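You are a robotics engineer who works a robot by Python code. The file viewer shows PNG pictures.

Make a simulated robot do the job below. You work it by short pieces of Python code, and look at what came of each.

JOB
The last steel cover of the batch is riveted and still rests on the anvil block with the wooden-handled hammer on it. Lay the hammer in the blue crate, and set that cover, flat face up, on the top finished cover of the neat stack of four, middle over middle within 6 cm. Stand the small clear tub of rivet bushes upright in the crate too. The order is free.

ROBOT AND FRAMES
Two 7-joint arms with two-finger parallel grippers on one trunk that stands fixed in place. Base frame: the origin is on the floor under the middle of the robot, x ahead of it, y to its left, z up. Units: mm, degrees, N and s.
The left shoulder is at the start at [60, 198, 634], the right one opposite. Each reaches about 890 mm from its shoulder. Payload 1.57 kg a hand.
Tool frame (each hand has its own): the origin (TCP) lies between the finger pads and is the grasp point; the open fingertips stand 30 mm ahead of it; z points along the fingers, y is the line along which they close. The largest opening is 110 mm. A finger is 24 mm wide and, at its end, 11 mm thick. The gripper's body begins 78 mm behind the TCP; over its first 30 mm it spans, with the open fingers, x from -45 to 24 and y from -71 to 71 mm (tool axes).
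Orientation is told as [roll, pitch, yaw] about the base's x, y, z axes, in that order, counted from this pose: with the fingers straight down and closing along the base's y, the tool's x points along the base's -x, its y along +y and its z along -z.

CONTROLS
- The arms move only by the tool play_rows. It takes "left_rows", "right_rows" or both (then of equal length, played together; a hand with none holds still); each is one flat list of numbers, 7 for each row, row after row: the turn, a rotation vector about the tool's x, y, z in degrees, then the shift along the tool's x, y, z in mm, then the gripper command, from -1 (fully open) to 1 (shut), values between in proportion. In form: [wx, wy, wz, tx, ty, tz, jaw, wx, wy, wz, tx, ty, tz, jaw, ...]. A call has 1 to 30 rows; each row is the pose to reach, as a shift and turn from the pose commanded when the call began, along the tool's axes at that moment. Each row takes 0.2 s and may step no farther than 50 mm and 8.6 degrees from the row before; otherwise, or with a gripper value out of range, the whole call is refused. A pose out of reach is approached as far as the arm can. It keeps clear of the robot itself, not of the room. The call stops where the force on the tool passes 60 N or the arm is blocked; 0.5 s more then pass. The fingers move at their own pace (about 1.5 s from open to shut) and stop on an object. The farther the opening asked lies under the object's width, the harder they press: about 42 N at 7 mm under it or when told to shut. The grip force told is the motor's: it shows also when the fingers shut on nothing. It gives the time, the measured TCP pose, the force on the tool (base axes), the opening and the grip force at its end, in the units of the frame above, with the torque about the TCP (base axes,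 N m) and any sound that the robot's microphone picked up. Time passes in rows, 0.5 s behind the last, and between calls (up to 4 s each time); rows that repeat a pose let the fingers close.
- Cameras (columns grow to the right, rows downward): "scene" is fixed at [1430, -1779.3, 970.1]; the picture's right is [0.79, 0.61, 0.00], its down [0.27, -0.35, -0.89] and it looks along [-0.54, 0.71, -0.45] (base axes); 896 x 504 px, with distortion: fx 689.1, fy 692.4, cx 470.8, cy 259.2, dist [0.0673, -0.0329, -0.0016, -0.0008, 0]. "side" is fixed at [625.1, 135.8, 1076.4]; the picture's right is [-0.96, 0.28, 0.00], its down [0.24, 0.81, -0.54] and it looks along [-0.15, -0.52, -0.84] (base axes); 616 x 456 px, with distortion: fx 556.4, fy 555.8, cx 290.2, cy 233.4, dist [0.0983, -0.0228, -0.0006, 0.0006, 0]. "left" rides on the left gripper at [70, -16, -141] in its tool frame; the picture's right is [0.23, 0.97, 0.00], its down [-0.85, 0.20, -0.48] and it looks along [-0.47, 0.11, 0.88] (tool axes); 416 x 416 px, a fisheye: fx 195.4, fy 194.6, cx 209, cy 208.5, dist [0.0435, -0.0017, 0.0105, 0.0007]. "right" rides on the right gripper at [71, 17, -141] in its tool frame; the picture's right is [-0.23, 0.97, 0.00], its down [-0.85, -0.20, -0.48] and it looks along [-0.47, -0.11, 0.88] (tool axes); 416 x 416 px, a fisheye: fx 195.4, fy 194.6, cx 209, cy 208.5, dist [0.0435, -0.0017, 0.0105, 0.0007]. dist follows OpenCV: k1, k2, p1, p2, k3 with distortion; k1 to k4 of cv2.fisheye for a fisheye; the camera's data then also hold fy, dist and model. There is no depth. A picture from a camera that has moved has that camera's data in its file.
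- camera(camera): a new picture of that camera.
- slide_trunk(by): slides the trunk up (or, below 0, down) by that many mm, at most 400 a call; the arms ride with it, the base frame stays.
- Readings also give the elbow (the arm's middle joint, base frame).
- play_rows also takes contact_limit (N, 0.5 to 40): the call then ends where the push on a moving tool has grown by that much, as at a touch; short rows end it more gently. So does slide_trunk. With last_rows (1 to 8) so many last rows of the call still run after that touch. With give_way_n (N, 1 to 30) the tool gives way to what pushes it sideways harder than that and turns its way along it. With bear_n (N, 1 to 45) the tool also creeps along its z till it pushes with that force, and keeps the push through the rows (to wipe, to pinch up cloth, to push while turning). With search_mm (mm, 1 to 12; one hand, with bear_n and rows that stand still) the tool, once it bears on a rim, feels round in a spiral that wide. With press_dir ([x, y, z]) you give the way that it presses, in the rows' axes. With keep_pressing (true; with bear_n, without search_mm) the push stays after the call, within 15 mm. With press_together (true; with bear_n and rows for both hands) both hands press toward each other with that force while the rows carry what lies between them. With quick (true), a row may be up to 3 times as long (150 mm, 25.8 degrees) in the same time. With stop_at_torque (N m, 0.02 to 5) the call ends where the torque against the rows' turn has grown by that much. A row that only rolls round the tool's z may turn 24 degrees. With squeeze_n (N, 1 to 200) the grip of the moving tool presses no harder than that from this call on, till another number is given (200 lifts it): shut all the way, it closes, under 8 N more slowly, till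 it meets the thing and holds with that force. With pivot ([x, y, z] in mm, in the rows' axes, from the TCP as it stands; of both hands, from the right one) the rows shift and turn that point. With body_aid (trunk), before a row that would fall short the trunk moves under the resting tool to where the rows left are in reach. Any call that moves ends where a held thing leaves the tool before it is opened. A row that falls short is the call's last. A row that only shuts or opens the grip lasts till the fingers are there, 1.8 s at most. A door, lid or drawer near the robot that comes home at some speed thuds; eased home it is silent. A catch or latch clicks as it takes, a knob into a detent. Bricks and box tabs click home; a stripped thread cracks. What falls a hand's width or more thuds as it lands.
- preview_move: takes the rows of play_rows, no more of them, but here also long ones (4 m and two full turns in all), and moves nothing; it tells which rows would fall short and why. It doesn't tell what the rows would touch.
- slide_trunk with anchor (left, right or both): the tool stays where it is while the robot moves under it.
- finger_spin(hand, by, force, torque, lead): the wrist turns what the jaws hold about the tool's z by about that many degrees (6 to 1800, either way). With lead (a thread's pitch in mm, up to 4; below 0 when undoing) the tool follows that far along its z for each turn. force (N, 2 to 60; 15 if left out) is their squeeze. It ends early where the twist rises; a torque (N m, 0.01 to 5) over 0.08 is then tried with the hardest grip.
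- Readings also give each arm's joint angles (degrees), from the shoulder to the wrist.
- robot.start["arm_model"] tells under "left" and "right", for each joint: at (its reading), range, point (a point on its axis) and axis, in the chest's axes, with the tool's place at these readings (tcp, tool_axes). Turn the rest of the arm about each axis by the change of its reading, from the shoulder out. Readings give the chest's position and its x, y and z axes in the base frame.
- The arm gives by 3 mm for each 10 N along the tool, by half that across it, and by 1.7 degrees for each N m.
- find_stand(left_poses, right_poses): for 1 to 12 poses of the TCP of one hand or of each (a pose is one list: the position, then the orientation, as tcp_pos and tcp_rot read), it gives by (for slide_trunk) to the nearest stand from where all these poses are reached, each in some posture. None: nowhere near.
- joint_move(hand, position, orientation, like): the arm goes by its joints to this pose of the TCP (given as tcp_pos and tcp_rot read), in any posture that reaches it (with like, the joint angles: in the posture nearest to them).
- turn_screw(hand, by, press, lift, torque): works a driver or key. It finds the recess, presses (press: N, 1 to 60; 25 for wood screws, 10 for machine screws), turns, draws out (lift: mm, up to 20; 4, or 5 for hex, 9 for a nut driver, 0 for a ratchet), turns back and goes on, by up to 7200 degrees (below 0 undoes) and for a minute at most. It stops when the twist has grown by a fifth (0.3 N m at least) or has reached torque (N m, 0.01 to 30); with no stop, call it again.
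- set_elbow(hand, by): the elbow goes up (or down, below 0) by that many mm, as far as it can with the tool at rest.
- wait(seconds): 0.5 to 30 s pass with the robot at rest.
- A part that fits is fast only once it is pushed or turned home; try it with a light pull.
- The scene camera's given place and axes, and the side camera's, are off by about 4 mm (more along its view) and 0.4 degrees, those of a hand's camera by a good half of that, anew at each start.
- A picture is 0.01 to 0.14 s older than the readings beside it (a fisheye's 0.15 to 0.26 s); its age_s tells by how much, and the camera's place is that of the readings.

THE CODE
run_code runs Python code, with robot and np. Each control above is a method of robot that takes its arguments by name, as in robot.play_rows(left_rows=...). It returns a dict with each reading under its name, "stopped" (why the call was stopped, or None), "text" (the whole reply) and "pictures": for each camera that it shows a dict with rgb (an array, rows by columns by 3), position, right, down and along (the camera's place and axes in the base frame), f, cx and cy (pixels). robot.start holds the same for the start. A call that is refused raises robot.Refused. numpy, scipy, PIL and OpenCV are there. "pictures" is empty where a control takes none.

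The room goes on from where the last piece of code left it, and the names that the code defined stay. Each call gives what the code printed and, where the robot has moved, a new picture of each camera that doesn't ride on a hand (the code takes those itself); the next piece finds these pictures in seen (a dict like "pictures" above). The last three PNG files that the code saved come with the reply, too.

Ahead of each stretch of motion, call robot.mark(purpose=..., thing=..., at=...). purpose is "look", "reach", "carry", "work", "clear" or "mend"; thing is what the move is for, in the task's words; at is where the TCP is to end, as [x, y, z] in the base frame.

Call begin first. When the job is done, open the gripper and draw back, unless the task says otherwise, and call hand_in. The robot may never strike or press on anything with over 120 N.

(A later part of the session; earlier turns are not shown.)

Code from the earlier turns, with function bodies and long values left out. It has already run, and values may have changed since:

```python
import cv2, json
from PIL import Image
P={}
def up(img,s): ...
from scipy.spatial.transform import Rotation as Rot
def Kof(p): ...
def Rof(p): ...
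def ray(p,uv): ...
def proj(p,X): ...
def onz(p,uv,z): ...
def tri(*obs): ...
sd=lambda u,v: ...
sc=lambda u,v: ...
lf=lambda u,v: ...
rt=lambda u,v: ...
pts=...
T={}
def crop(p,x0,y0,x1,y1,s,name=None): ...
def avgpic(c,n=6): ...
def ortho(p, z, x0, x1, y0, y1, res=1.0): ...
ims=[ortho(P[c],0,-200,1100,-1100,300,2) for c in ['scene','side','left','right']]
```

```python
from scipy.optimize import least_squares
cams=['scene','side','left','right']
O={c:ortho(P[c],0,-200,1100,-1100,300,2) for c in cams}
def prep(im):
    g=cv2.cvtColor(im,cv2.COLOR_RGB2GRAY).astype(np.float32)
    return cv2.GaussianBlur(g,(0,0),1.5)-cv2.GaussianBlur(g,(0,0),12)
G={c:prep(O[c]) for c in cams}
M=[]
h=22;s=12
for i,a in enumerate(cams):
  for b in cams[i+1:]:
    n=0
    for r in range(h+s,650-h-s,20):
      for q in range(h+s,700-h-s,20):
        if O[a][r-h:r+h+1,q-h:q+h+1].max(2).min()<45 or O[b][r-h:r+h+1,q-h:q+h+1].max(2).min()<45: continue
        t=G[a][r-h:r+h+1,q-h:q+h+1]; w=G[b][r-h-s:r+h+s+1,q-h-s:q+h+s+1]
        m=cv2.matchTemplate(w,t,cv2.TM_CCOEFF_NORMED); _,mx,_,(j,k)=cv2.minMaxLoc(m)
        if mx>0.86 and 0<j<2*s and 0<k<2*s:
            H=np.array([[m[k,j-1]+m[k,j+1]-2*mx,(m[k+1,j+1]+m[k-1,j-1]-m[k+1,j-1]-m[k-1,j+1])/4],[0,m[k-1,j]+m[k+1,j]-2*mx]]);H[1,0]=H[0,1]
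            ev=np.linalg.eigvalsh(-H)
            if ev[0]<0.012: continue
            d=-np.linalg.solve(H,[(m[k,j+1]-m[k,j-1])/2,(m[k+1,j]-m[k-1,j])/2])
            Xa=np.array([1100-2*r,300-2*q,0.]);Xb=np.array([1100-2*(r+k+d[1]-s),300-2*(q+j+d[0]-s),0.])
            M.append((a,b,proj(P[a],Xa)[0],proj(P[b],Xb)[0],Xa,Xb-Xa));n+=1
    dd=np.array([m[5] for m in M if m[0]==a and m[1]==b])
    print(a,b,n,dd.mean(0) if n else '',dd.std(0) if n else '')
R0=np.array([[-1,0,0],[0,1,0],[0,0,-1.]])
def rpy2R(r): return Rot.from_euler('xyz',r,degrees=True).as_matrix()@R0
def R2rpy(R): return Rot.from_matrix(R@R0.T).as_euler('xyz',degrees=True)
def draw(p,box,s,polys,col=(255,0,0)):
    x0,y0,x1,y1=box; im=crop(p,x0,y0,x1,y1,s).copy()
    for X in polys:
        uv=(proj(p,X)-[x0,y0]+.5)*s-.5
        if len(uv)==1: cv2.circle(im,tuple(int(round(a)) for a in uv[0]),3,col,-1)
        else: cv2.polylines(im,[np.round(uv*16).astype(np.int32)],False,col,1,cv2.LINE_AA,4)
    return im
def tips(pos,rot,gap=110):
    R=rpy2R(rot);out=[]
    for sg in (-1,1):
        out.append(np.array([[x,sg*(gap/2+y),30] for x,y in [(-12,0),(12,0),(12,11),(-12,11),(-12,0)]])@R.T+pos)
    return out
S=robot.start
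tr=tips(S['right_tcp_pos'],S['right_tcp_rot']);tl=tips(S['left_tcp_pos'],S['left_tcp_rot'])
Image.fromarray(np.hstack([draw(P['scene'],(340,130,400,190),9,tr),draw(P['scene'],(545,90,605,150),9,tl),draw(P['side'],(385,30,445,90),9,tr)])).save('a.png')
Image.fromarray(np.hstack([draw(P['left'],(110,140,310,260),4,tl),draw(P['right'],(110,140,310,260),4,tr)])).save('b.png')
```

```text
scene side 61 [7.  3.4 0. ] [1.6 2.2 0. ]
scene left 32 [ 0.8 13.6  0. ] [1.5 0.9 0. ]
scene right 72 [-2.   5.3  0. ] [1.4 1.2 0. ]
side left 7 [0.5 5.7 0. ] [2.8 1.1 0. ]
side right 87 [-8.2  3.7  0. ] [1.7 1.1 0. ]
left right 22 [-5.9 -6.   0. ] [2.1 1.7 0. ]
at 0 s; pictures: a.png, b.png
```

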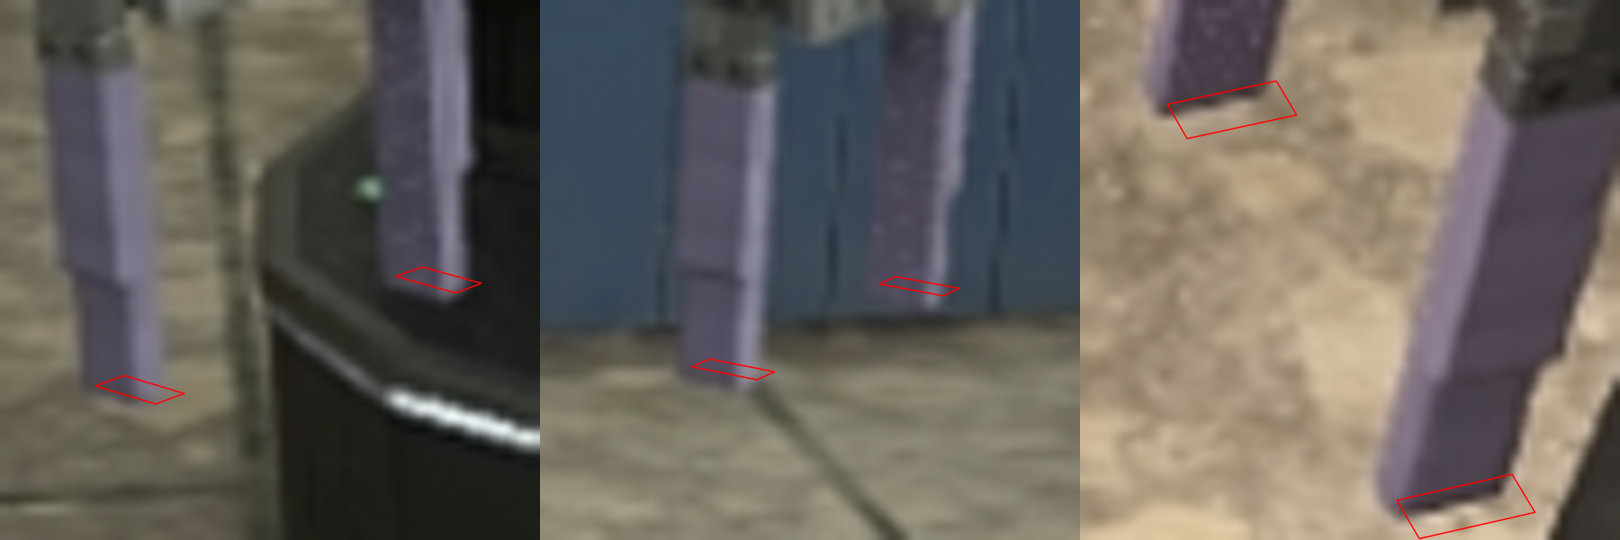

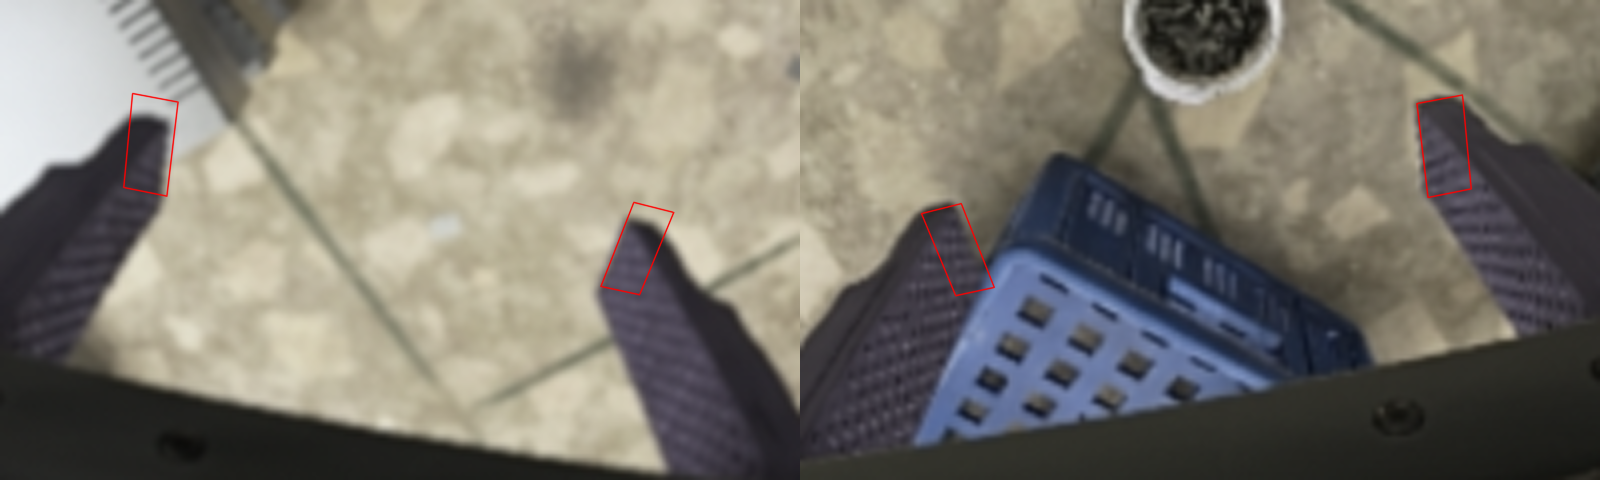

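```python
known=[]
for c,tp,offs in [('scene',tr,[(-17/9,4/9),(-14/9,7/9)]),('scene',tl,[(-17/9,11/9),(-14/9,11/9)]),('side',tr,[(-20/9,-22/9),(-24/9,-22/9)]),('left',tl,[(-7/4,14/4),(-1,3)]),('right',tr,[(0,-.25),(0,.25)])]:
    for X,o in zip(tp,offs):
        Xc=X[:4].mean(0); known.append((c,Xc,proj(P[c],Xc)[0]+o))
def cp(c,x0,y0,s): return lambda u,v:(c,((u+.5)/s-.5+x0,(v+.5)/s-.5+y0))
sc8=cp('scene',420,225,8); sd6=cp('side',90,80,6); sd6b=cp('side',200,210,6); sc4=cp('scene',330,160,4); sd25=cp('side',0,0,2.5); lf2=cp('left',0,0,2); rt2=cp('right',-416,0,2)
pts={
'cA':[sd6(423,389),sc8(620,553)],
'cB':[sd6(109,848),sc8(1249,650),lf2(62,444)],
'cC':[sd6(809,1199),lf2(132,361)],
'cD':[sd6(1107,688),sc8(507,102),lf2(29,263)],
'cDb':[sd6(1142,761)],
'sq':[sd6(826,873),sc8(806,222),lf2(65,335)],
's1':[sd6b(651,83),sc4(637,256),lf2(72,230)],
's2':[sd6b(117,796),sc4(1031,250)],
's3':[sd6b(722,1178),sc4(979,149)],
's4':[sc4(615,156),lf2(191,109)],
'ssq':[sd6b(835,351),sc4(696,202),lf2(146,209)],
'hend':[sd6(921,133),sc8(97,237)],
'hmid':[sd6(812,322),sc8(362,258)],
'hneck':[sd6(551,780),sc8(950,320)],
'hface':[sd6(358,770),sc8(1022,422)],
'hpeen':[sd6(662,893),sc8(945,240)],
}
def adj(x):
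    Q={}
    for i,c in enumerate(cams):
        q=dict(P[c]);R=Rot.from_rotvec(x[6*i:6*i+3],degrees=True).as_matrix()@Rof(P[c])
        q['right'],q['down'],q['along']=R.T; q['position']=P[c]['position']+x[6*i+3:6*i+6];Q[c]=q
    return Q
def res(x):
    Q=adj(x);r=[]
    for i,c in enumerate(cams):
        k=1 if i<2 else .6
        r+=list(x[6*i:6*i+3]/(.3*k))+list(x[6*i+3:6*i+6]/(4*k))
    for a,b,ua,ub,_,_ in M[::2]: r+=list((onz(Q[a],ua,0)-onz(Q[b],ub,0))[:2]/2)
    for c,X,uv in known: r+=list((proj(Q[c],X)[0]-uv)/.6)
    for k in ['cA','cB','cC','cD','sq','s1','s2','s3','s4','ssq']:
        r+=list(tri(*[(Q[c],uv) for c,uv in pts[k]])[1]/1.5)
    return np.array(r)
sol=least_squares(res,np.zeros(24),loss='soft_l1',x_scale=np.tile([.3]*3+[4]*3,4),diff_step=None)
print(np.round(sol.x.reshape(4,6),2).tolist(),np.sqrt(np.mean(sol.fun**2)))
Q=adj(sol.x)
for k,o in pts.items():
    if len(o)>1:
        T[k],e=tri(*[(Q[c],uv) for c,uv in o]); print(k,T[k],e)
for k,o in {'k1':[sd25(470,127),sc4(135,785)],'k2':[sd25(272,322),sc4(706,757)],'k3':[sd25(826,275),sc4(153,437)]}.items():
    T[k],e=tri(*[(Q[c],uv) for c,uv in o]); print(k,T[k],e)
for a,b in [('cA','cB'),('cB','cC'),('cC','cD'),('cD','cA'),('s1','s2'),('s2','s3'),('s3','s4'),('s4','s1'),('k1','k2'),('k1','k3'),('hend','hneck'),('hface','hpeen')]:
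    print(a,b,np.linalg.norm(T[a]-T[b]))
# tub rim fit
sdT=cp('side',340,150,10); rtT=cp('right',176-70,110,10)
rim=[sdT(340,143),sdT(450,155),sdT(545,225),sdT(587,320),sdT(560,415),sdT(470,483),sdT(370,498),sdT(270,476),sdT(190,418),sdT(240,163),
     rtT(1050,155),rtT(1180,203),rtT(1246,345),rtT(1205,465),rtT(1120,522),rtT(850,350),rtT(875,440),rtT(905,220)]
f=lambda x:[np.linalg.norm(onz(Q[c],uv,x[2])[:2]-x[:2])-x[3] for c,uv in rim]
s_=least_squares(f,[205,-578,50,50]);print('tub rim',s_.x,np.array(s_.fun))
tub=s_.x
print('bottom r',[np.linalg.norm(onz(Q[c],uv,0)[:2]-tub[:2]) for c,uv in [sdT(340,562),sdT(230,520),sdT(450,535)]])
print('tab',[onz(Q[c],uv,tub[2])[:2]-tub[:2] for c,uv in [sdT(120,320),sdT(160,200)]])
print('anvil',[onz(Q[c],uv,0) for c,uv in [sd6(495,1160),sd6(708,1259),sc8(1047,964)]])
print('crate bottom',[onz(Q[c],uv,0) for c,uv in [sc4(155,1045),sc4(700,1003),sd6(1055,990)]])
```

```text
[[0.2, -0.1, -0.08, -2.47, 1.1, -1.89], [-0.02, 0.15, -0.23, -1.9, -1.69, -7.42], [-0.14, -0.1, -0.34, -4.73, 0.48, 2.14], [0.13, -0.26, 0.24, -0.34, -0.14, 0.09]] 0.47448961510015764
cA [ 657.5 -670.2  211.6] [0.6 0.6]
cB [ 788.1 -543.7  169.2] [0.5 0.7 0.6]
cC [ 601.6 -350.2  179.3] [0.3 0.3]
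cD [ 473.6 -473.9  226.6] [0.4 1.5 1.9]
sq [ 571.3 -446.8  202.6] [0.8 0.9 0.9]
s1 [ 432.7 -393.3  226.9] [0.9 0.5 1.3]
s2 [ 635.2 -217.6  224.6] [0.6 0.6]
s3 [513.2 -77.  225.2] [0.5 0.5]
s4 [ 310.3 -252.1  224.6] [1.1 1.1]
ssq [ 408.6 -290.2  226. ] [0.2 0.2 0.4]
hend [ 478.9 -686.5  263.4] [1.3 1.3]
hmid [ 531.1 -627.6  249.3] [1. 1.]
hneck [ 650.2 -495.3  213.8] [4. 4.]
hface [ 701.8 -525.2  206. ] [2.3 2.3]
hpeen [ 622.3 -447.5  212.4] [0.2 0.2]
k1 [ 547.4 -982.7  169.6] [0.7 0.7]
k2 [ 759.4 -783.7  168. ] [2.1 2.1]
k3 [ 281.7 -704.6  169.8] [0.5 0.5]
cA cB 186.67692487726964
cB cC 268.9666618867043
cC cD 184.18294621763775
cD cA 269.3654269825438
s1 s2 268.0514936103352
s2 s3 186.19228300932383
s3 s4 267.9478646047586
s4 s1 186.88394560968112
k1 k2 290.8507372864223
k1 k3 384.62877332537664
hend hneck 261.46948264289944
hface hpeen 111.39122340381908
tub rim [ 204.2 -575.7   44.6   51.5] [ 0.   1.9  0.1 -0.3 -0.3  0.6  0.9  1.   0.   0.7 -0.4 -0.2 -0.3 -0.2
 -1.5 -0.3 -0.4 -1.3]
bottom r [np.float64(38.43160635522256), np.float64(38.13690883024767), np.float64(38.57588891223454)]
tab [array([ 54.6, -14.8]), array([ 33.6, -45.7])]
anvil [array([ 702.4, -495.1,    0. ]), array([ 637.1, -434. ,    0. ]), array([ 700.6, -492.2,    0. ])]
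crate bottom [array([ 544.2, -978.8,    0. ]), array([ 755.4, -772.7,   -0. ]), array([ 489.5, -507.8,    0. ])]
at 0 s; pictures: none, as the robot has not moved
```

```python
az=np.radians(-46.5); U=np.array([np.cos(az),np.sin(az),0]);V=np.array([-np.sin(az),np.cos(az),0]);Z=np.array([0,0,1.]);W=np.stack([U,V,Z],1)
uvz=lambda X:np.array(X)@W
B=lambda u,v,z:W@np.array([u,v,z],float)
for k in T: print(k,uvz(T[k]))
print('tub',uvz(tub[:3]),'anvil',uvz([[702,-494,0],[637,-434,0]]),'sh',uvz([61,-199,552]))
print('crate bottom',uvz([[544.2,-978.8,0],[755.4,-772.7,0],[489.5,-507.8,0]]))
am=S['arm_model']['right']; q0=np.array(am['at']);rng=np.array(am['range']);AP=np.array(am['point']);AX=np.array(am['axis']);AX/=np.linalg.norm(AX,axis=1)[:,None]
Rc=np.array(S['chest axes']).T; pc=np.array(S['chest position'])
def rod(a,t):
    K=np.array([[0,-a[2],a[1]],[a[2],0,-a[0]],[-a[1],a[0],0]]);return np.eye(3)+np.sin(t)*K+(1-np.cos(t))*K@K
def fk(q,dz=0):
    R=np.eye(3);t=np.zeros(3);ps=[]
    for i in range(7):
        ps.append(R@AP[i]+t)
        Ri=rod(AX[i],np.radians(q[i]-q0[i])); t=t+R@(AP[i]-Ri@AP[i]);R=R@Ri
    o=pc+[0,0,dz]
    return Rc@(R@np.array(am['tcp'])+t)+o,Rc@R@np.array(am['tool_axes']).T,np.array(ps)@Rc.T+o
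print(fk(q0))
for e in [2,10,20,30,40,60]:
    q=q0.copy();q[3]=e;ps=fk(q)[2];print(e,np.linalg.norm(ps[5]-ps[1]))
def ik(p,R,dz,qs=None,w=0.02):
    qs=q0 if qs is None else qs
    def f(q):
        a,b,_=fk(q,dz);return np.r_[a-p,4*Rot.from_matrix(b@R.T).as_rotvec(degrees=True),w*(q-qs)]
    s=least_squares(f,np.clip(qs,rng[:,0]+3.1,rng[:,1]-3.1),bounds=(rng[:,0]+3,rng[:,1]-3));return s.x,np.linalg.norm(s.fun[:6])
def rect(u0,u1,v0,v1,z): return np.array([B(u0,v0,z),B(u1,v0,z),B(u1,v1,z),B(u0,v1,z),B(u0,v0,z)])
def dens(X,n=10): return np.vstack([np.linspace(X[i],X[i+1],n) for i in range(len(X)-1)])
pl=[dens(rect(700,1095,-283,13,170)),dens(rect(715,1080,-268,-2,8))]
Image.fromarray(draw(Q['side'],(90,40,350,270),5,pl)).save('a.png')
Image.fromarray(draw(Q['scene'],(350,240,530,430),6,pl)).save('b.png')
# crate floor height from hole pattern
for z in [0,5,10,15,20]:
    print(z,[uvz(onz(Q[c],uv,z))[:2] for c,uv in [sc4(250,683),sc4(325,679),sc4(250,717),sd6(1172,465),sd6(1110,545),sd6(1082,428)]])
```

```text
cA [938.7  15.6 211.6]
cB [936.9 197.4 169.2]
cC [668.1 195.3 179.3]
cD [669.8  17.3 226.6]
s1 [583.1  43.2 226.9]
s2 [595.1 310.9 224.6]
s3 [409.1 319.2 225.2]
s4 [396.4  51.6 224.6]
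k1 [1089.6 -279.4  169.6]
k2 [1091.2   11.4  168. ]
k3 [ 705.  -280.7  169.8]
hend [ 827.6 -125.2  263.4]
hmid [820.8 -46.8 249.3]
hneck [806.8 130.7 213.8]
hface [864.1 147.5 206. ]
hpeen [752.9 143.4 212.4]
tub [ 561.  -248.9   40.4]
sq [717.4 106.9 202.6]
ssq [491.7  96.6 226. ]
tub [ 558.1 -248.1   44.6] anvil [[841.6 169.2   0. ]
 [753.3 163.3   0. ]] sh [186.3 -92.7 552. ]
crate bottom [[1084.6 -279.     0. ]
 [1080.5   16.1    0. ]
 [ 705.3    5.5    0. ]]
(array([ 186.8, -577.7,  413.8]), array([[-1., -0.,  0.],
       [-0.,  1., -0.],
       [ 0., -0., -1.]]), array([[  60.9, -144.1,  483.7],
       [  60.9, -199. ,  634.4],
       [  64.7, -239.1,  717.5],
       [  85.8, -363.1,  896.3],
       [ 122.8, -450.5,  834.8],
       [ 186.8, -577.5,  656.9],
       [ 186.9, -577.6,  586.8]]))
2 644.098289375633
10 646.7862324590512
20 645.7225132713764
30 639.752980783658
40 628.9233092213336
60 593.0517060705349
0 [array([ 730.2, -227.6]), array([ 730.4, -178.9]), array([ 770.6, -227.7]), array([ 796.8, -237.5]), array([ 797.2, -188.1]), array([ 839.5, -235.8])]
5 [array([ 738.2, -227.4]), array([ 738.3, -178.9]), array([ 778.4, -227.5]), array([ 794.6, -233.8]), array([ 795. , -184.6]), array([ 837.1, -232.2])]
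10 [array([ 746.2, -227.2]), array([ 746.3, -179. ]), array([ 786.1, -227.3]), array([ 792.4, -230.2]), array([ 792.9, -181.2]), array([ 834.7, -228.5])]
15 [array([ 754.1, -227. ]), array([ 754.3, -179. ]), array([ 793.9, -227.1]), array([ 790.2, -226.5]), array([ 790.7, -177.8]), array([ 832.4, -224.9])]
20 [array([ 762.1, -226.8]), array([ 762.2, -179.1]), array([ 801.6, -226.9]), array([ 788.1, -222.8]), array([ 788.5, -174.4]), array([ 830. , -221.2])]
at 0 s; pictures: a.png, b.png
```

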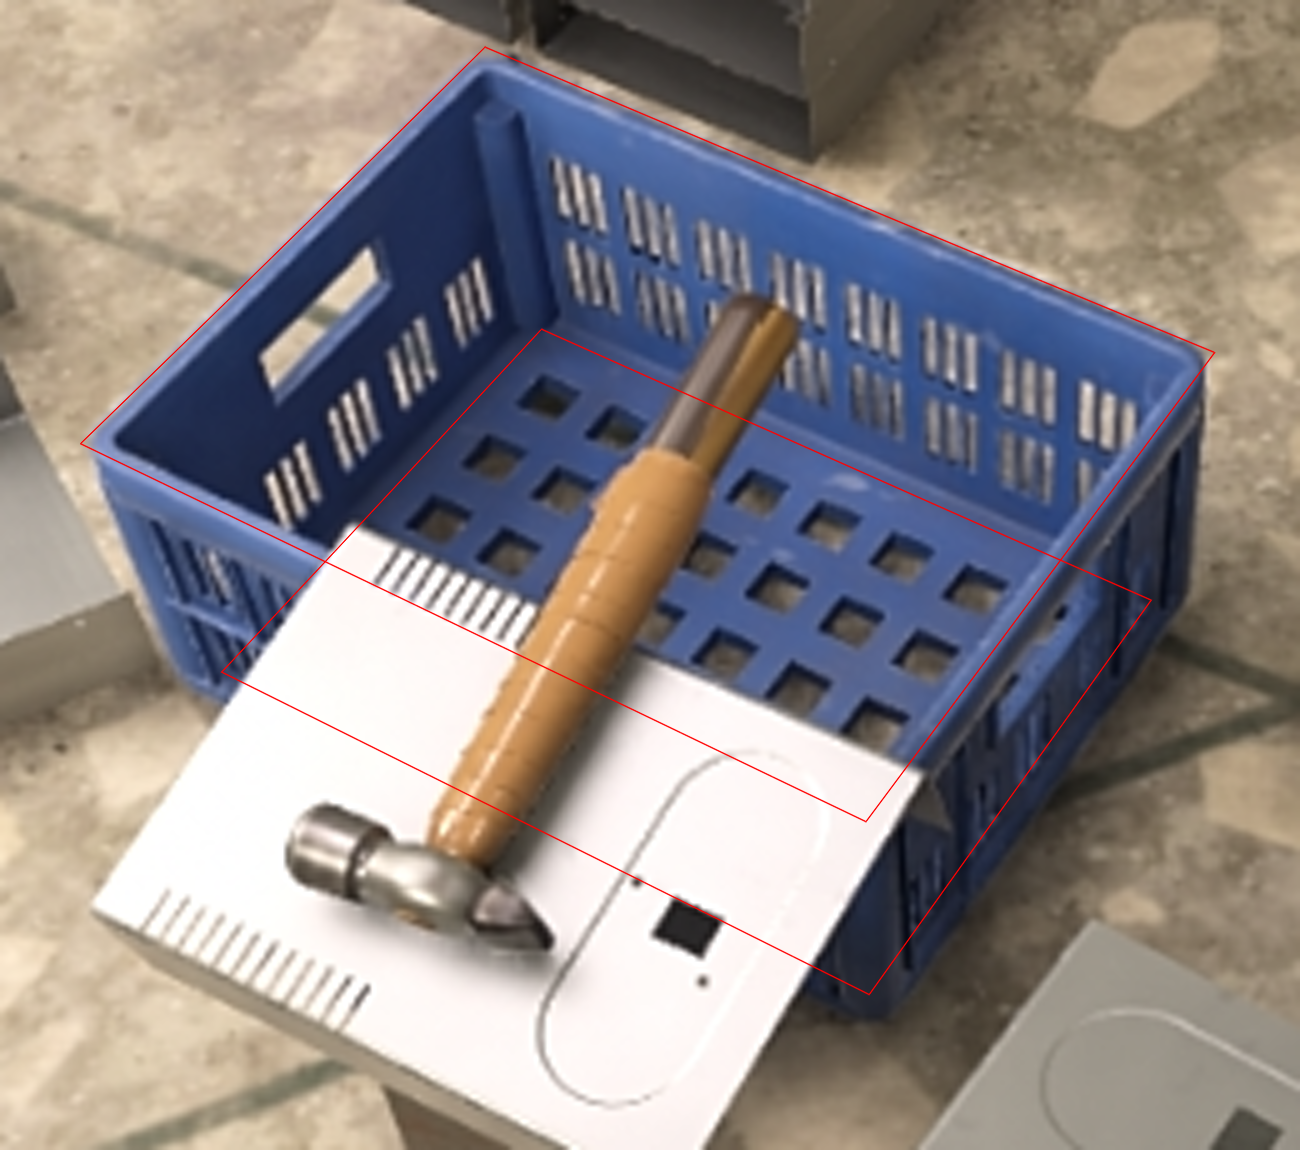

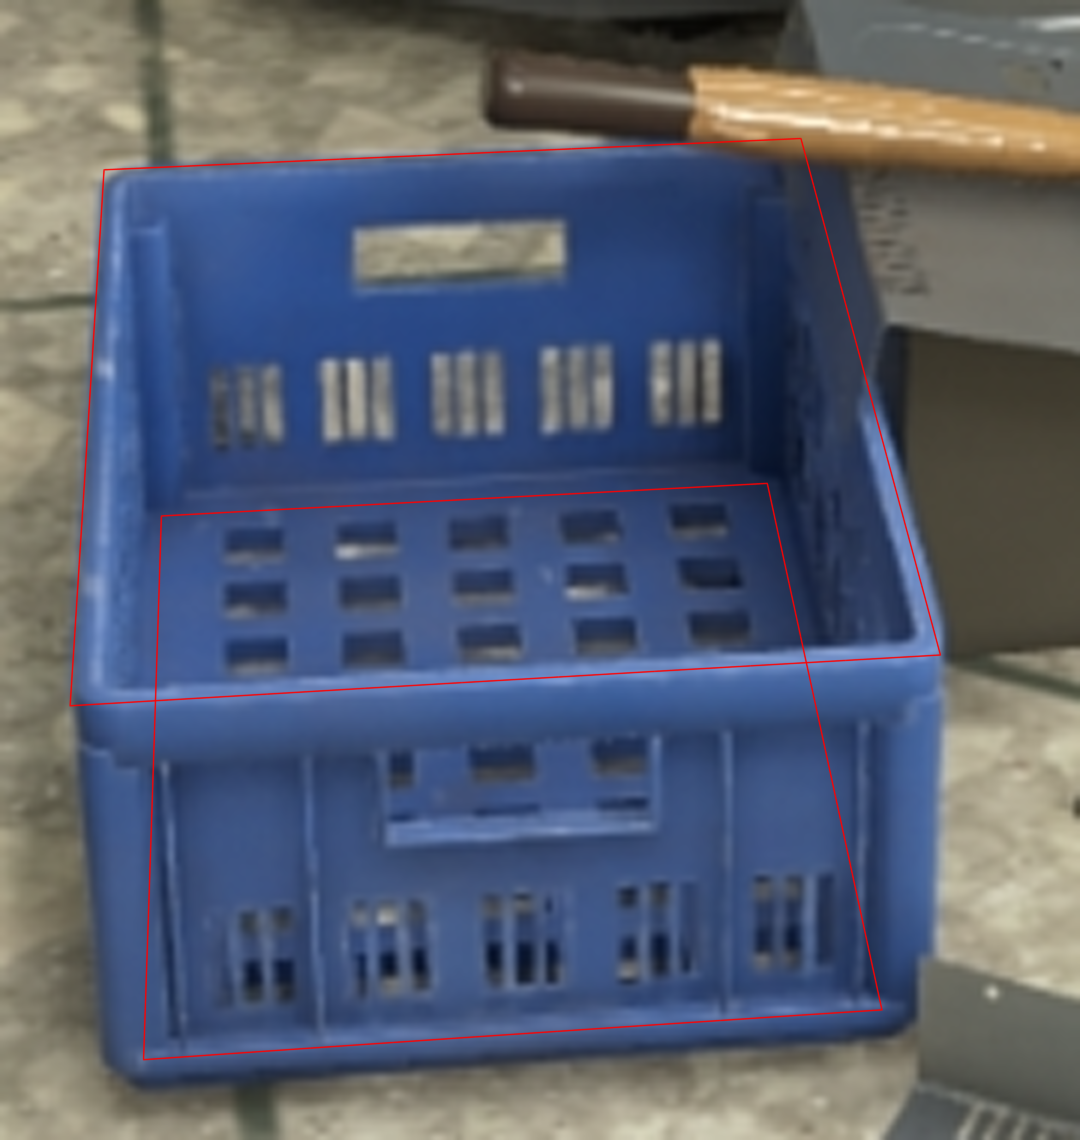

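```python
nrm=lambda a:np.array(a,float)/np.linalg.norm(a)
def Rz(d): return Rot.from_euler('z',d,degrees=True).as_matrix()
def Rax(a,d): return Rot.from_rotvec(nrm(a)*d,degrees=True).as_matrix()
def frame(x,z):
    z=nrm(z);x=nrm(x-z*(x@z));return np.stack([x,np.cross(z,x),z],1)
Hc=B(806,146,209); hd=nrm(T['hend']-Hc)
hs=nrm(T['hface']-T['hpeen']); hs=nrm(hs-hd*(hs@hd)); hn=np.cross(hd,hs)
print(uvz(hd)*100,uvz(hs)*100,uvz(hn)*100,np.linalg.norm(T['hend']-Hc))
th=np.linspace(0,2*np.pi,25)[:,None]
ring=lambda c,a,b:c+np.cos(th)*a+np.sin(th)*b
ham=[ring(Hc+hd*d,hs*r1,hn*r2) for d,r1,r2 in [(20,13,11),(50,16,14),(100,18,16),(150,19,17),(270,15,14)]]+[ring(Hc+hs*57,hd*16,hn*16),np.array([Hc-hs*54,Hc+hs*57])]
Image.fromarray(np.vstack([draw(Q['side'],(120,90,270,240),8,ham),draw(Q['scene'],(420,235,570,295),8,ham)])).save('a.png')
Image.fromarray(np.hstack([crop(P['scene'],535,0,615,140,7),crop(P['scene'],330,40,410,180,7)])).save('b.png')
# hammer frame
RH=np.stack([hd,hs,hn],1)
def hgrasp(a,b,d=52,up_=19):
    back=nrm(hn-np.tan(np.radians(a))*hs-np.tan(np.radians(b))*hd)
    y=nrm(np.cross(-back,hd)); x=np.cross(y,-back)
    return Hc+hd*d+back*up_,frame(x,-back)
def hplace(p,R,u,v,theta):
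    R2=Rz(-theta)@W; D=R2@RH.T
    return B(u,v,34)+D@(p-Hc),D@R
sh=lambda dz:np.array([60.9,-199,634.4+dz])
wd=lambda p,R,dz=-80:np.linalg.norm(p-243*R[:,2]-sh(dz))
for a,b in [(12,3),(13,4),(14,5),(15,6)]:
    p,R=hgrasp(a,b);p2,R2=hplace(p,R,752,-75,12)
    q,e=ik(p,R,-80);q2,e2=ik(p2,R2,-80,q)
    print(a,b,uvz(p),wd(p,R),q,e,'|',uvz(p2),wd(p2,R2),q2,e2)
    print(robot.find_stand(right_poses=[list(p)+list(R2rpy(R)),list(p2)+list(R2rpy(R2))])['text'])
```

```text
[  7.8 -97.8  19.6] [99.6  6.6 -6.3] [ 4.9 20.  97.9] 277.4246964132053
12 3 [806.9  99.6 237.4] 637.6060742624683 [ 21.8  72.6  -9.2  32.5 -28.3  65.5 -61.9] 0.07593417206273778 | [801.1 -89.5  52.6] 649.9864570144669 [  62.1   94.    61.8   17.   -66.7   58.  -169. ] 2.385068589988838
by: None
13 4 [806.6  99.8 237.3] 634.9752897553411 [ 21.   71.7  -9.7  35.1 -29.6  63.9 -60.2] 0.06468307142612227 | [800.7 -89.7  52.5] 645.986314673682 [  63.2   91.1   49.8   21.4  -54.    54.3 -169. ] 0.4518156517612379
by: None
14 5 [806.3 100.1 237.1] 632.4237264918629 [ 20.2  70.9 -10.3  37.3 -30.9  62.5 -58.4] 0.05664344554632383 | [800.3 -90.   52.4] 642.1295760545852 [  64.2   87.5   39.9   27.4  -43.6   49.6 -169. ] 0.12226713409959243
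by: None
15 6 [805.9 100.4 237. ] 629.9536767303327 [ 19.5  70.3 -11.   39.3 -32.2  61.2 -56.7] 0.050517980260579166 | [800.  -90.2  52.3] 638.4209263629035 [  65.4   85.4   36.8   31.8  -40.    46.2 -169. ] 0.07107152869262848
by: None
at 0 s; pictures: scene, side, a.png, b.png
```

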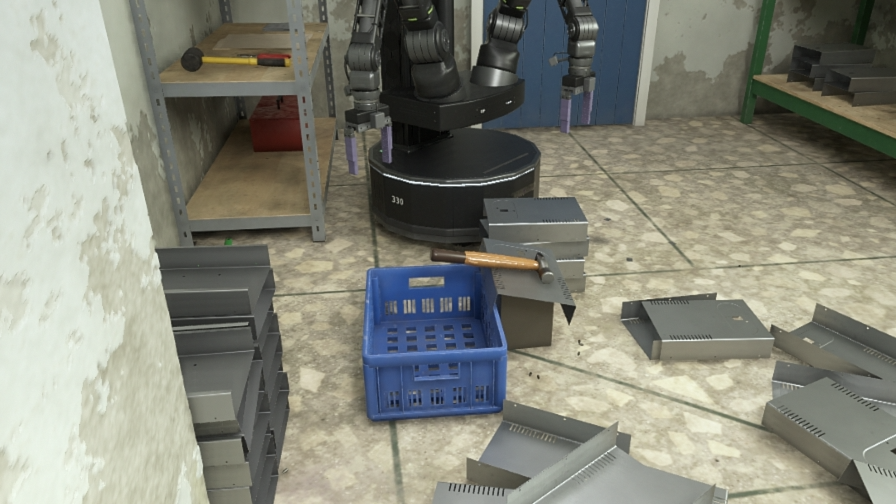

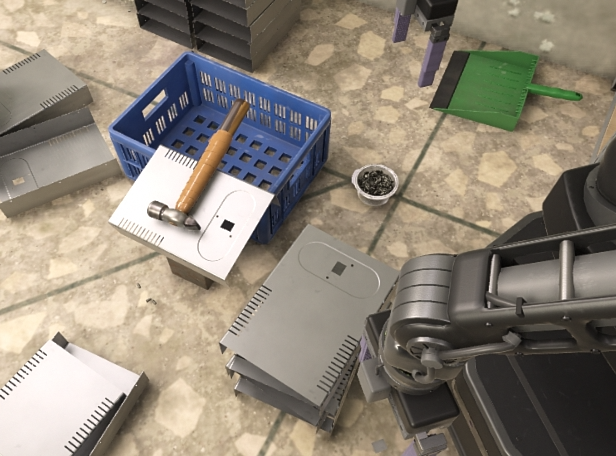

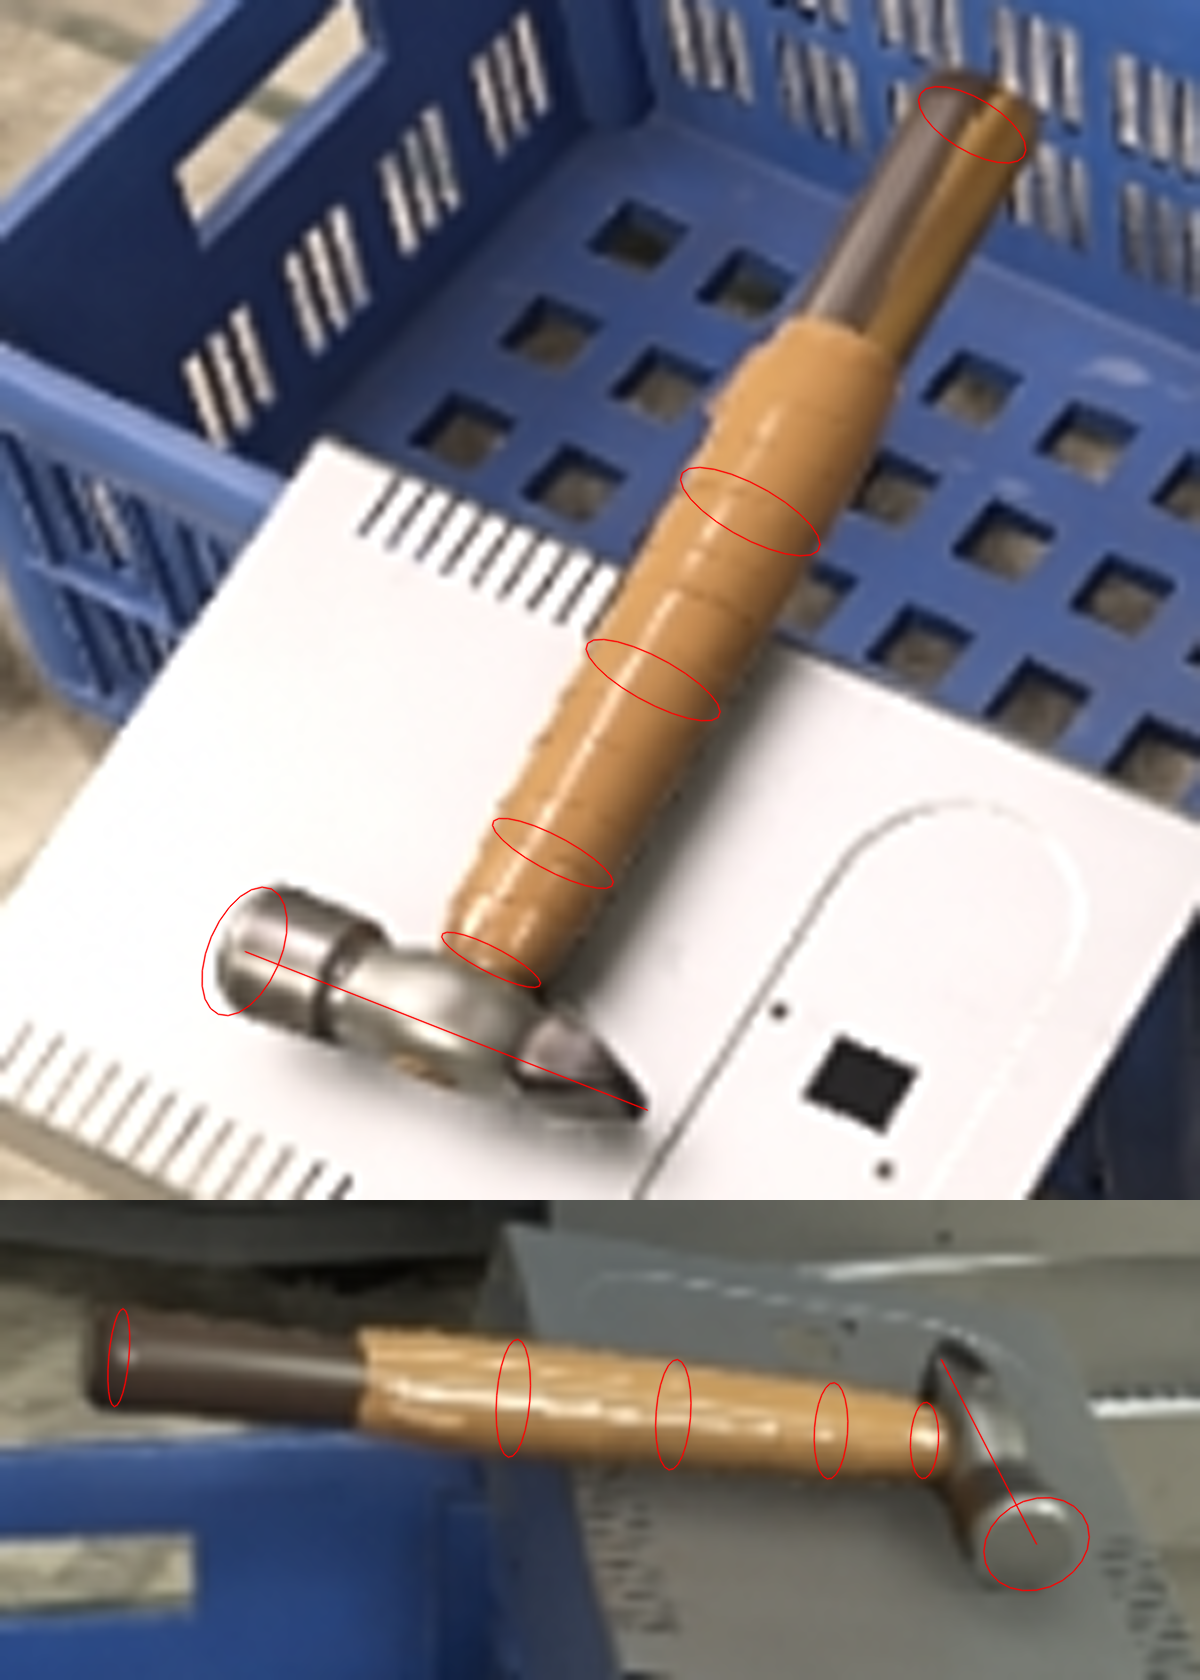

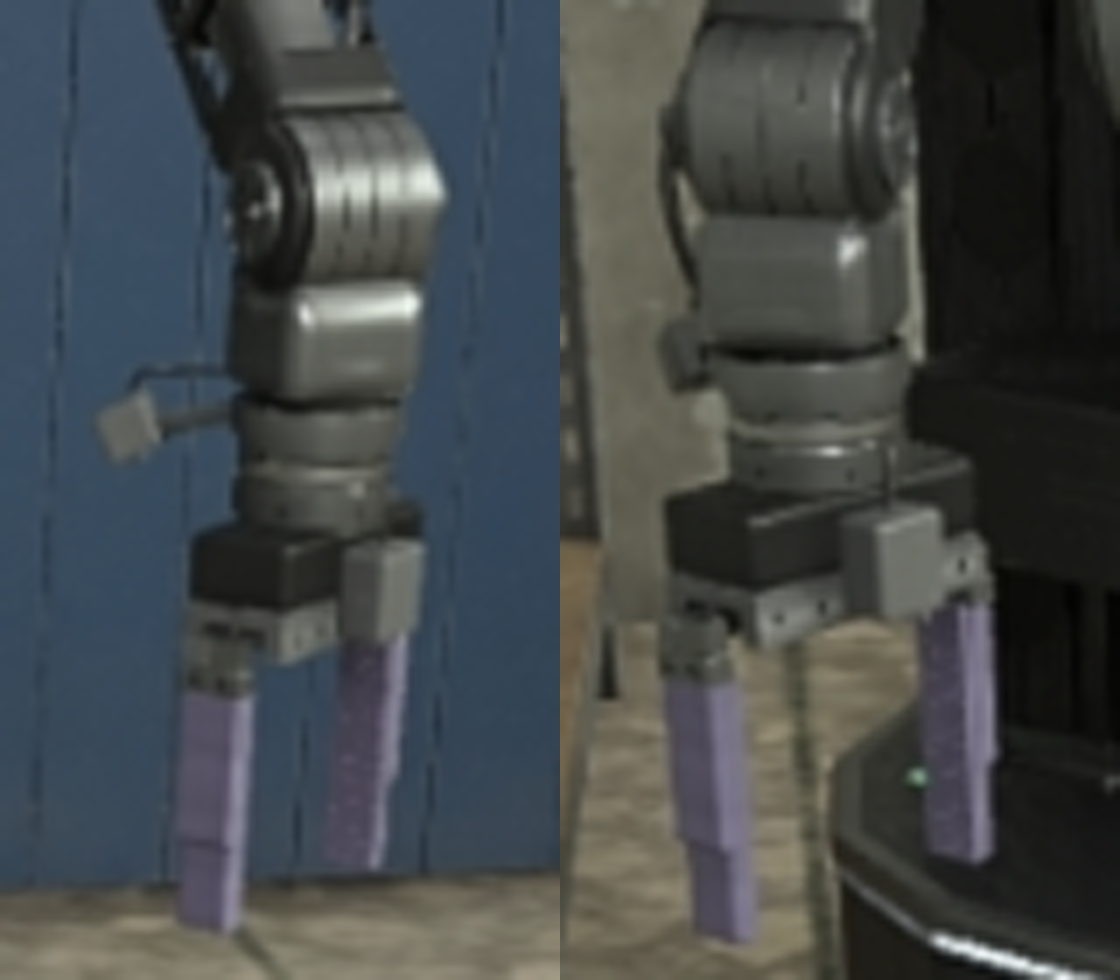

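```python
Hc=B(804,144,209); He=B(825.5,-125,263); hd=nrm(He-Hc)
hs=nrm(T['hface']-T['hpeen']); hs=nrm(hs-hd*(hs@hd)); hn=np.cross(hd,hs); RH=np.stack([hd,hs,hn],1)
def fs(*poses): return robot.find_stand(right_poses=[[float(x) for x in list(p)+list(R2rpy(R))] for p,R in poses])['text']
for a,b in [(10,0),(12,3),(15,6),(18,8),(22,10)]:
    p,R=hgrasp(a,b);print(a,b,'grasp',round(wd(p,R)),fs((p,R)))
    for th_ in (12,30):
        p2,R2=hplace(p,R,745,-75,th_);print('   place',th_,round(wd(p2,R2)),fs((p2,R2)))
for lean in (6,9,12):
    z=nrm(B(np.tan(np.radians(lean)),0,-1));R=frame(-U,z);p=B(790,-188,65);print('tub',lean,wd(p,R),fs((p,R)))
```

```text
10 0 grasp 639 by: None
   place 12 656 by: None
   place 30 639 by: None
12 3 grasp 635 by: None
   place 12 644 by: None
   place 30 626 by: None
15 6 grasp 627 by: None
   place 12 632 by: None
   place 30 612 by: None
18 8 grasp 619 by: None
   place 12 626 by: None
   place 30 603 by: None
22 10 grasp 606 by: None
   place 12 621 by: None
   place 30 594 by: None
tub 6 636.315301045155 by: None
tub 9 625.5338804079391 by: None
tub 12 615.1892527259546 by: None
at 0 s; pictures: scene, side
```

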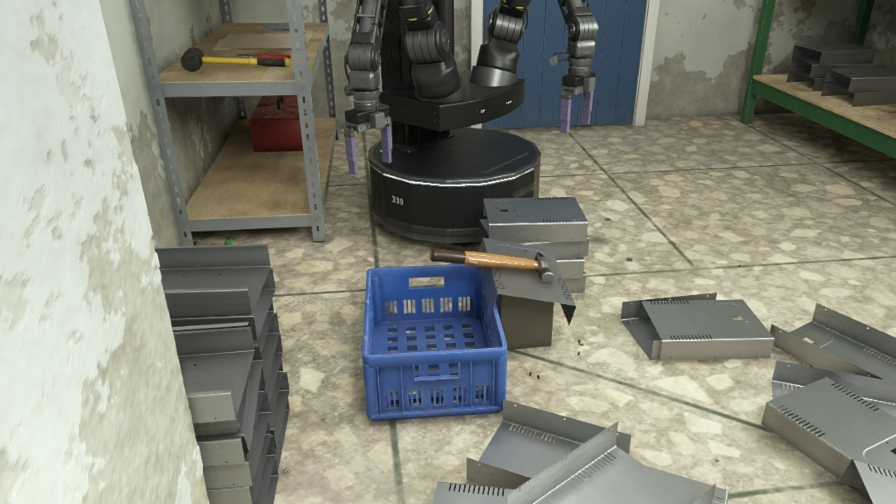

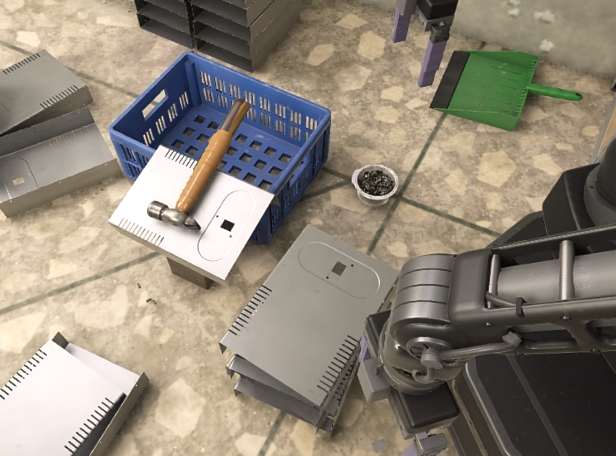

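```python
cur=(np.array(S['right_tcp_pos']),rpy2R(S['right_tcp_rot']))
print('cur',fs(cur))
for u in (600,650,700,730,760,790):
    R=frame(-U,nrm(B(np.tan(np.radians(9)),0,-1)));p=B(u,-188,65);p3=B(u,-93,260);print(u,round(wd(p,R)),fs((p,R)),round(wd(p3,R)),fs((p3,R)))
def rows_of(poses,jaws,start=None):
    p0,Rr=start or cur; out=[]
    if np.isscalar(jaws): jaws=[jaws]*len(poses)
    for (p,R),j in zip(poses,jaws):
        out+=list(Rot.from_matrix(Rr.T@R).as_rotvec(degrees=True))+list(Rr.T@(p-p0))+[j]
    return [float(x) for x in out]
def pv(*poses): return robot.preview_move(right_rows=rows_of(poses,-1))['text']
for a,b in [(12,3),(15,6),(22,10)]:
    p,R=hgrasp(a,b);print(a,b,wd(p,R,0),pv((p+Z*80,R),(p,R)))
R=frame(-U,nrm(B(np.tan(np.radians(20)),0,-1)))
ps=[(B(u,-93,260),R) for u in range(780,910,10)];print([round(wd(*a,0)) for a in ps]);print(pv(*ps))
```

```text
cur by: 0.0
600 461 by: 0.0 380 by: 0.0
650 502 by: 0.0 429 by: 0.0
700 545 by: 0.0 479 by: 0.0
730 572 by: 0.0 509 by: 0.0
760 599 by: None 538 by: 0.0
790 626 by: None 568 by: 0.0
12 3 650.4524413717177 right hand would fall short: row 2 (row 2: the arm is stretched; short by 10.0 mm and 0.0 degrees; the last pose is in reach with the trunk moved by -50.0 mm; with body_aid the robot looks for a place from which the rows are in reach)
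15 6 643.6777647298181 every row is in reach
22 10 624.9645959413206 every row is in reach
[531, 541, 550, 560, 570, 579, 589, 599, 608, 618, 628, 638, 647]
every row is in reach
at 0 s; pictures: scene, side
```

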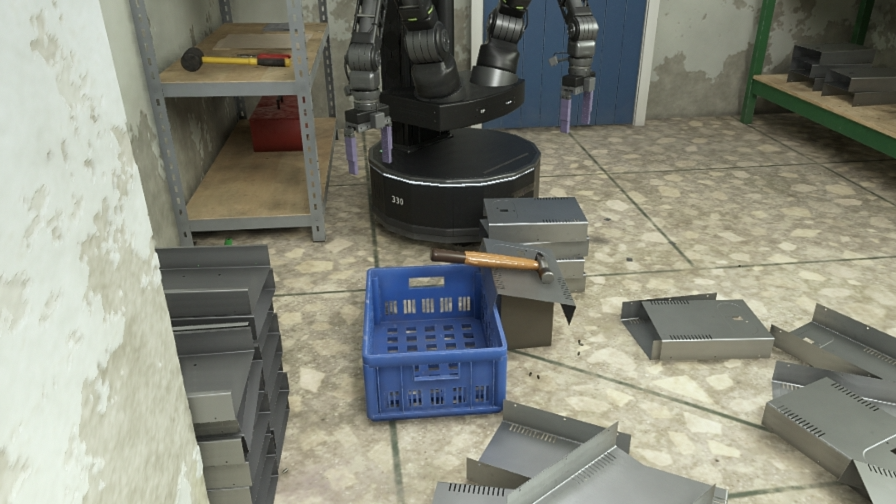

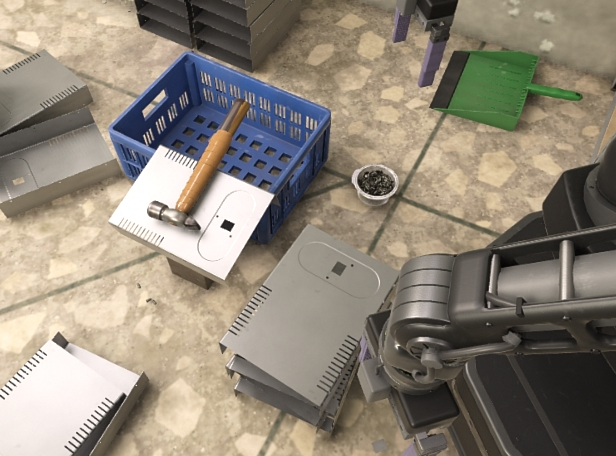

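```python
def boxpts(x0,x1,y0,y1,z0,z1,st=8):
    g=[np.linspace(a,b,max(2,int(np.ceil((b-a)/st))+1)) for a,b in ((x0,x1),(y0,y1),(z0,z1))]
    X=np.stack(np.meshgrid(*g,indexing='ij'),-1).reshape(-1,3)
    m=(np.isclose(X,[x0,y0,z0])|np.isclose(X,[x1,y1,z1])).any(1);return X[m]
def cyl(r,z0,z1): return np.array([[r*np.cos(t),r*np.sin(t),z] for t in np.linspace(0,2*np.pi,28,endpoint=False) for z in np.arange(z0,z1+1,8)])
def grip_parts(gap):
    g=gap/2
    return {'fing':np.vstack([boxpts(-12,12,g,g+11,0,30,4),boxpts(-12,12,-g-11,-g,0,30,4),boxpts(-12,12,g,g+17,-78,0,4),boxpts(-12,12,-g-17,-g,-78,0,4)]),
     'body':np.vstack([boxpts(-24,24,-71,71,-125,-78),boxpts(-45,-24,-22,22,-120,-78)]),
     'wrist':np.vstack([cyl(38,-175,-125),cyl(50,-280,-175)]),'cam':boxpts(58,98,2,36,-170,-134)}
def sdbox(X,lo,hi):
    c=(np.array(lo)+hi)/2;h=(np.array(hi)-lo)/2;d=np.abs(X-c)-h
    return np.linalg.norm(np.maximum(d,0),axis=1)+np.minimum(d.max(1),0)
def cover_from(A,Bb,C,D):
    c=(A+Bb+C+D)/4;x=nrm(A-D+Bb-C);y=Bb-A+C-D;y=nrm(y-x*(x@y));return c,np.stack([x,y,np.cross(x,y)],1)
Cc,CR=cover_from(T['cA'],T['cB'],T['cC'],T['cD']); Sc,SR=cover_from(T['s2'],T['s3'],T['s4'],T['s1'])
print(Cc,CR*100,Sc,SR*100)
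def d_cover(X,c,R):
    L=(X-c)@R;return np.min([sdbox(L,[-134,-93,-1.5],[134,93,0]),sdbox(L,[-134,-93,-56],[134,-91.5,0]),sdbox(L,[-134,91.5,-56],[134,93,0])],0)
def d_crate(X):
    L=X@W;return np.min([sdbox(L,a,b) for a,b in [([700,-283,0],[713,13,170]),([1082,-283,0],[1095,13,170]),([700,-283,0],[1095,-270,170]),([700,0,0],[1095,13,170]),([700,-283,0],[728,-255,150]),([700,-15,0],[728,13,150]),([1067,-283,0],[1095,-255,150])]],0)
d_stack=lambda X:np.minimum(sdbox((X-Sc)@SR,[-134,-93,-57],[134,93,0]),sdbox((X-Sc)@SR,[-150,-110,-226],[150,110,-56]))
d_anvil=lambda X:sdbox(X@W,[750,25,0],[848,170,185])
def clear(p,R,gap,obs):
    return {k:min((round(float(f(X@R.T+p).min()),1),n) for n,X in grip_parts(gap).items()) for k,f in obs.items()}
OB={'crate':d_crate,'cover':lambda X:d_cover(X,Cc,CR),'stack':d_stack,'anvil':d_anvil}
def dseg(X,a,b):
    t=np.clip((X-a)@(b-a)/((b-a)@(b-a)),0,1);return np.linalg.norm(X-a-t[:,None]*(b-a),axis=1)
def d_ham(X,c,R): return np.minimum(dseg(X,c,c+R[:,0]*262)-18,dseg(X,c-R[:,1]*40,c+R[:,1]*45)-17)
for a,b,u,v,th_ in [(15,6,752,-74,15),(15,6,752,-72,20),(14,5,750,-72,20),(15,7,750,-74,12)]:
    p,R=hgrasp(a,b);p2,R2=hplace(p,R,u,v,th_)
    q,e=ik(p,R,-80);q2,e2=ik(p2,R2,-80,q)
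    print(a,b,th_,round(wd(p,R)),clear(p,R,50,OB),'\n  ',uvz(p2),round(wd(p2,R2)),q2,clear(p2,R2,55,OB))
    print('  ',pv((p+Z*160,R),(p+Z*80,R),(p+Z*160,R),(p2+Z*330,R2),(p2+Z*80,R2)))
    dh=lambda X:d_ham(X,B(u,v,34),Rz(-th_)@W)
    for tu,tv,yaw in [(790,-188,0),(790,-190,20),(795,-192,40)]:
        Rt=Rz(yaw)@frame(-U,nrm(B(np.tan(np.radians(9)),0,-1)));pt=B(tu,tv,65)
        print('     tub',round(wd(pt,Rt)),clear(pt,Rt,110,{'crate':d_crate,'ham':dh}),dh(B(tu,tv,34)[None])-48)
```

```text
[ 630.2 -509.5  196.7] [[ 68.8  69.6  20.6]
 [-72.4  67.7  13.4]
 [ -4.7 -24.2  96.9]] [ 472.8 -235.   225.3] [[ 75.6 -65.4  -0.1]
 [ 65.4  75.6   0.6]
 [ -0.3  -0.5 100. ]]
15 6 15 627 {'crate': (71.0, 'fing'), 'cover': (-0.7, 'fing'), 'stack': (144.2, 'body'), 'anvil': (13.5, 'fing')} 
   [799.1 -91.7  52.3] 635 [  63.4   82.3   25.8   35.1  -28.1   42.3 -168.1] {'crate': (18.0, 'body'), 'cover': (42.8, 'body'), 'stack': (180.8, 'body'), 'anvil': (61.0, 'body')}
   every row is in reach
     tub 626 {'crate': (10.0, 'fing'), 'ham': (14.4, 'fing')} [24.5]
     tub 630 {'crate': (-0.7, 'body'), 'ham': (9.0, 'fing')} [26.2]
     tub 643 {'crate': (-1.8, 'body'), 'ham': (12.2, 'fing')} [30.6]
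15 6 20 627 {'crate': (71.0, 'fing'), 'cover': (-0.7, 'fing'), 'stack': (144.2, 'body'), 'anvil': (13.5, 'fing')} 
   [797.4 -93.7  52.3] 629 [  64.5   80.3   26.    40.   -30.8   38.9 -160.5] {'crate': (13.5, 'body'), 'cover': (43.2, 'body'), 'stack': (178.5, 'body'), 'anvil': (61.7, 'body')}
   every row is in reach
     tub 626 {'crate': (10.0, 'fing'), 'ham': (10.5, 'fing')} [28.9]
     tub 630 {'crate': (-0.7, 'body'), 'ham': (13.5, 'fing')} [30.6]
     tub 643 {'crate': (-1.8, 'body'), 'ham': (16.6, 'fing')} [32.1]
14 5 20 630 {'crate': (71.4, 'fing'), 'cover': (-0.7, 'fing'), 'stack': (146.5, 'body'), 'anvil': (14.2, 'fing')} 
   [795.8 -93.5  52.4] 632 [  63.2   80.7   24.2   38.1  -29.1   40.8 -160.9] {'crate': (14.2, 'body'), 'cover': (42.0, 'body'), 'stack': (178.4, 'body'), 'anvil': (60.6, 'body')}
   every row is in reach
     tub 626 {'crate': (10.0, 'fing'), 'ham': (9.8, 'fing')} [29.3]
     tub 630 {'crate': (-0.7, 'body'), 'ham': (14.9, 'fing')} [31.2]
     tub 643 {'crate': (-1.8, 'body'), 'ham': (17.9, 'fing')} [31.4]
15 7 12 629 {'crate': (71.0, 'fing'), 'cover': (-0.7, 'fing'), 'stack': (143.8, 'body'), 'anvil': (13.3, 'fing')} 
   [797.7 -89.1  52.2] 633 [  64.9   82.2   29.6   37.1  -33.    41.6 -169. ] {'crate': (16.6, 'body'), 'cover': (41.1, 'body'), 'stack': (177.8, 'body'), 'anvil': (59.1, 'body')}
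   every row is in reach
     tub 626 {'crate': (10.0, 'fing'), 'ham': (17.3, 'fing')} [24.1]
     tub 630 {'crate': (-0.7, 'body'), 'ham': (8.6, 'fing')} [25.8]
     tub 643 {'crate': (-1.8, 'body'), 'ham': (11.8, 'fing')} [30.2]
at 0 s; pictures: scene, side
```

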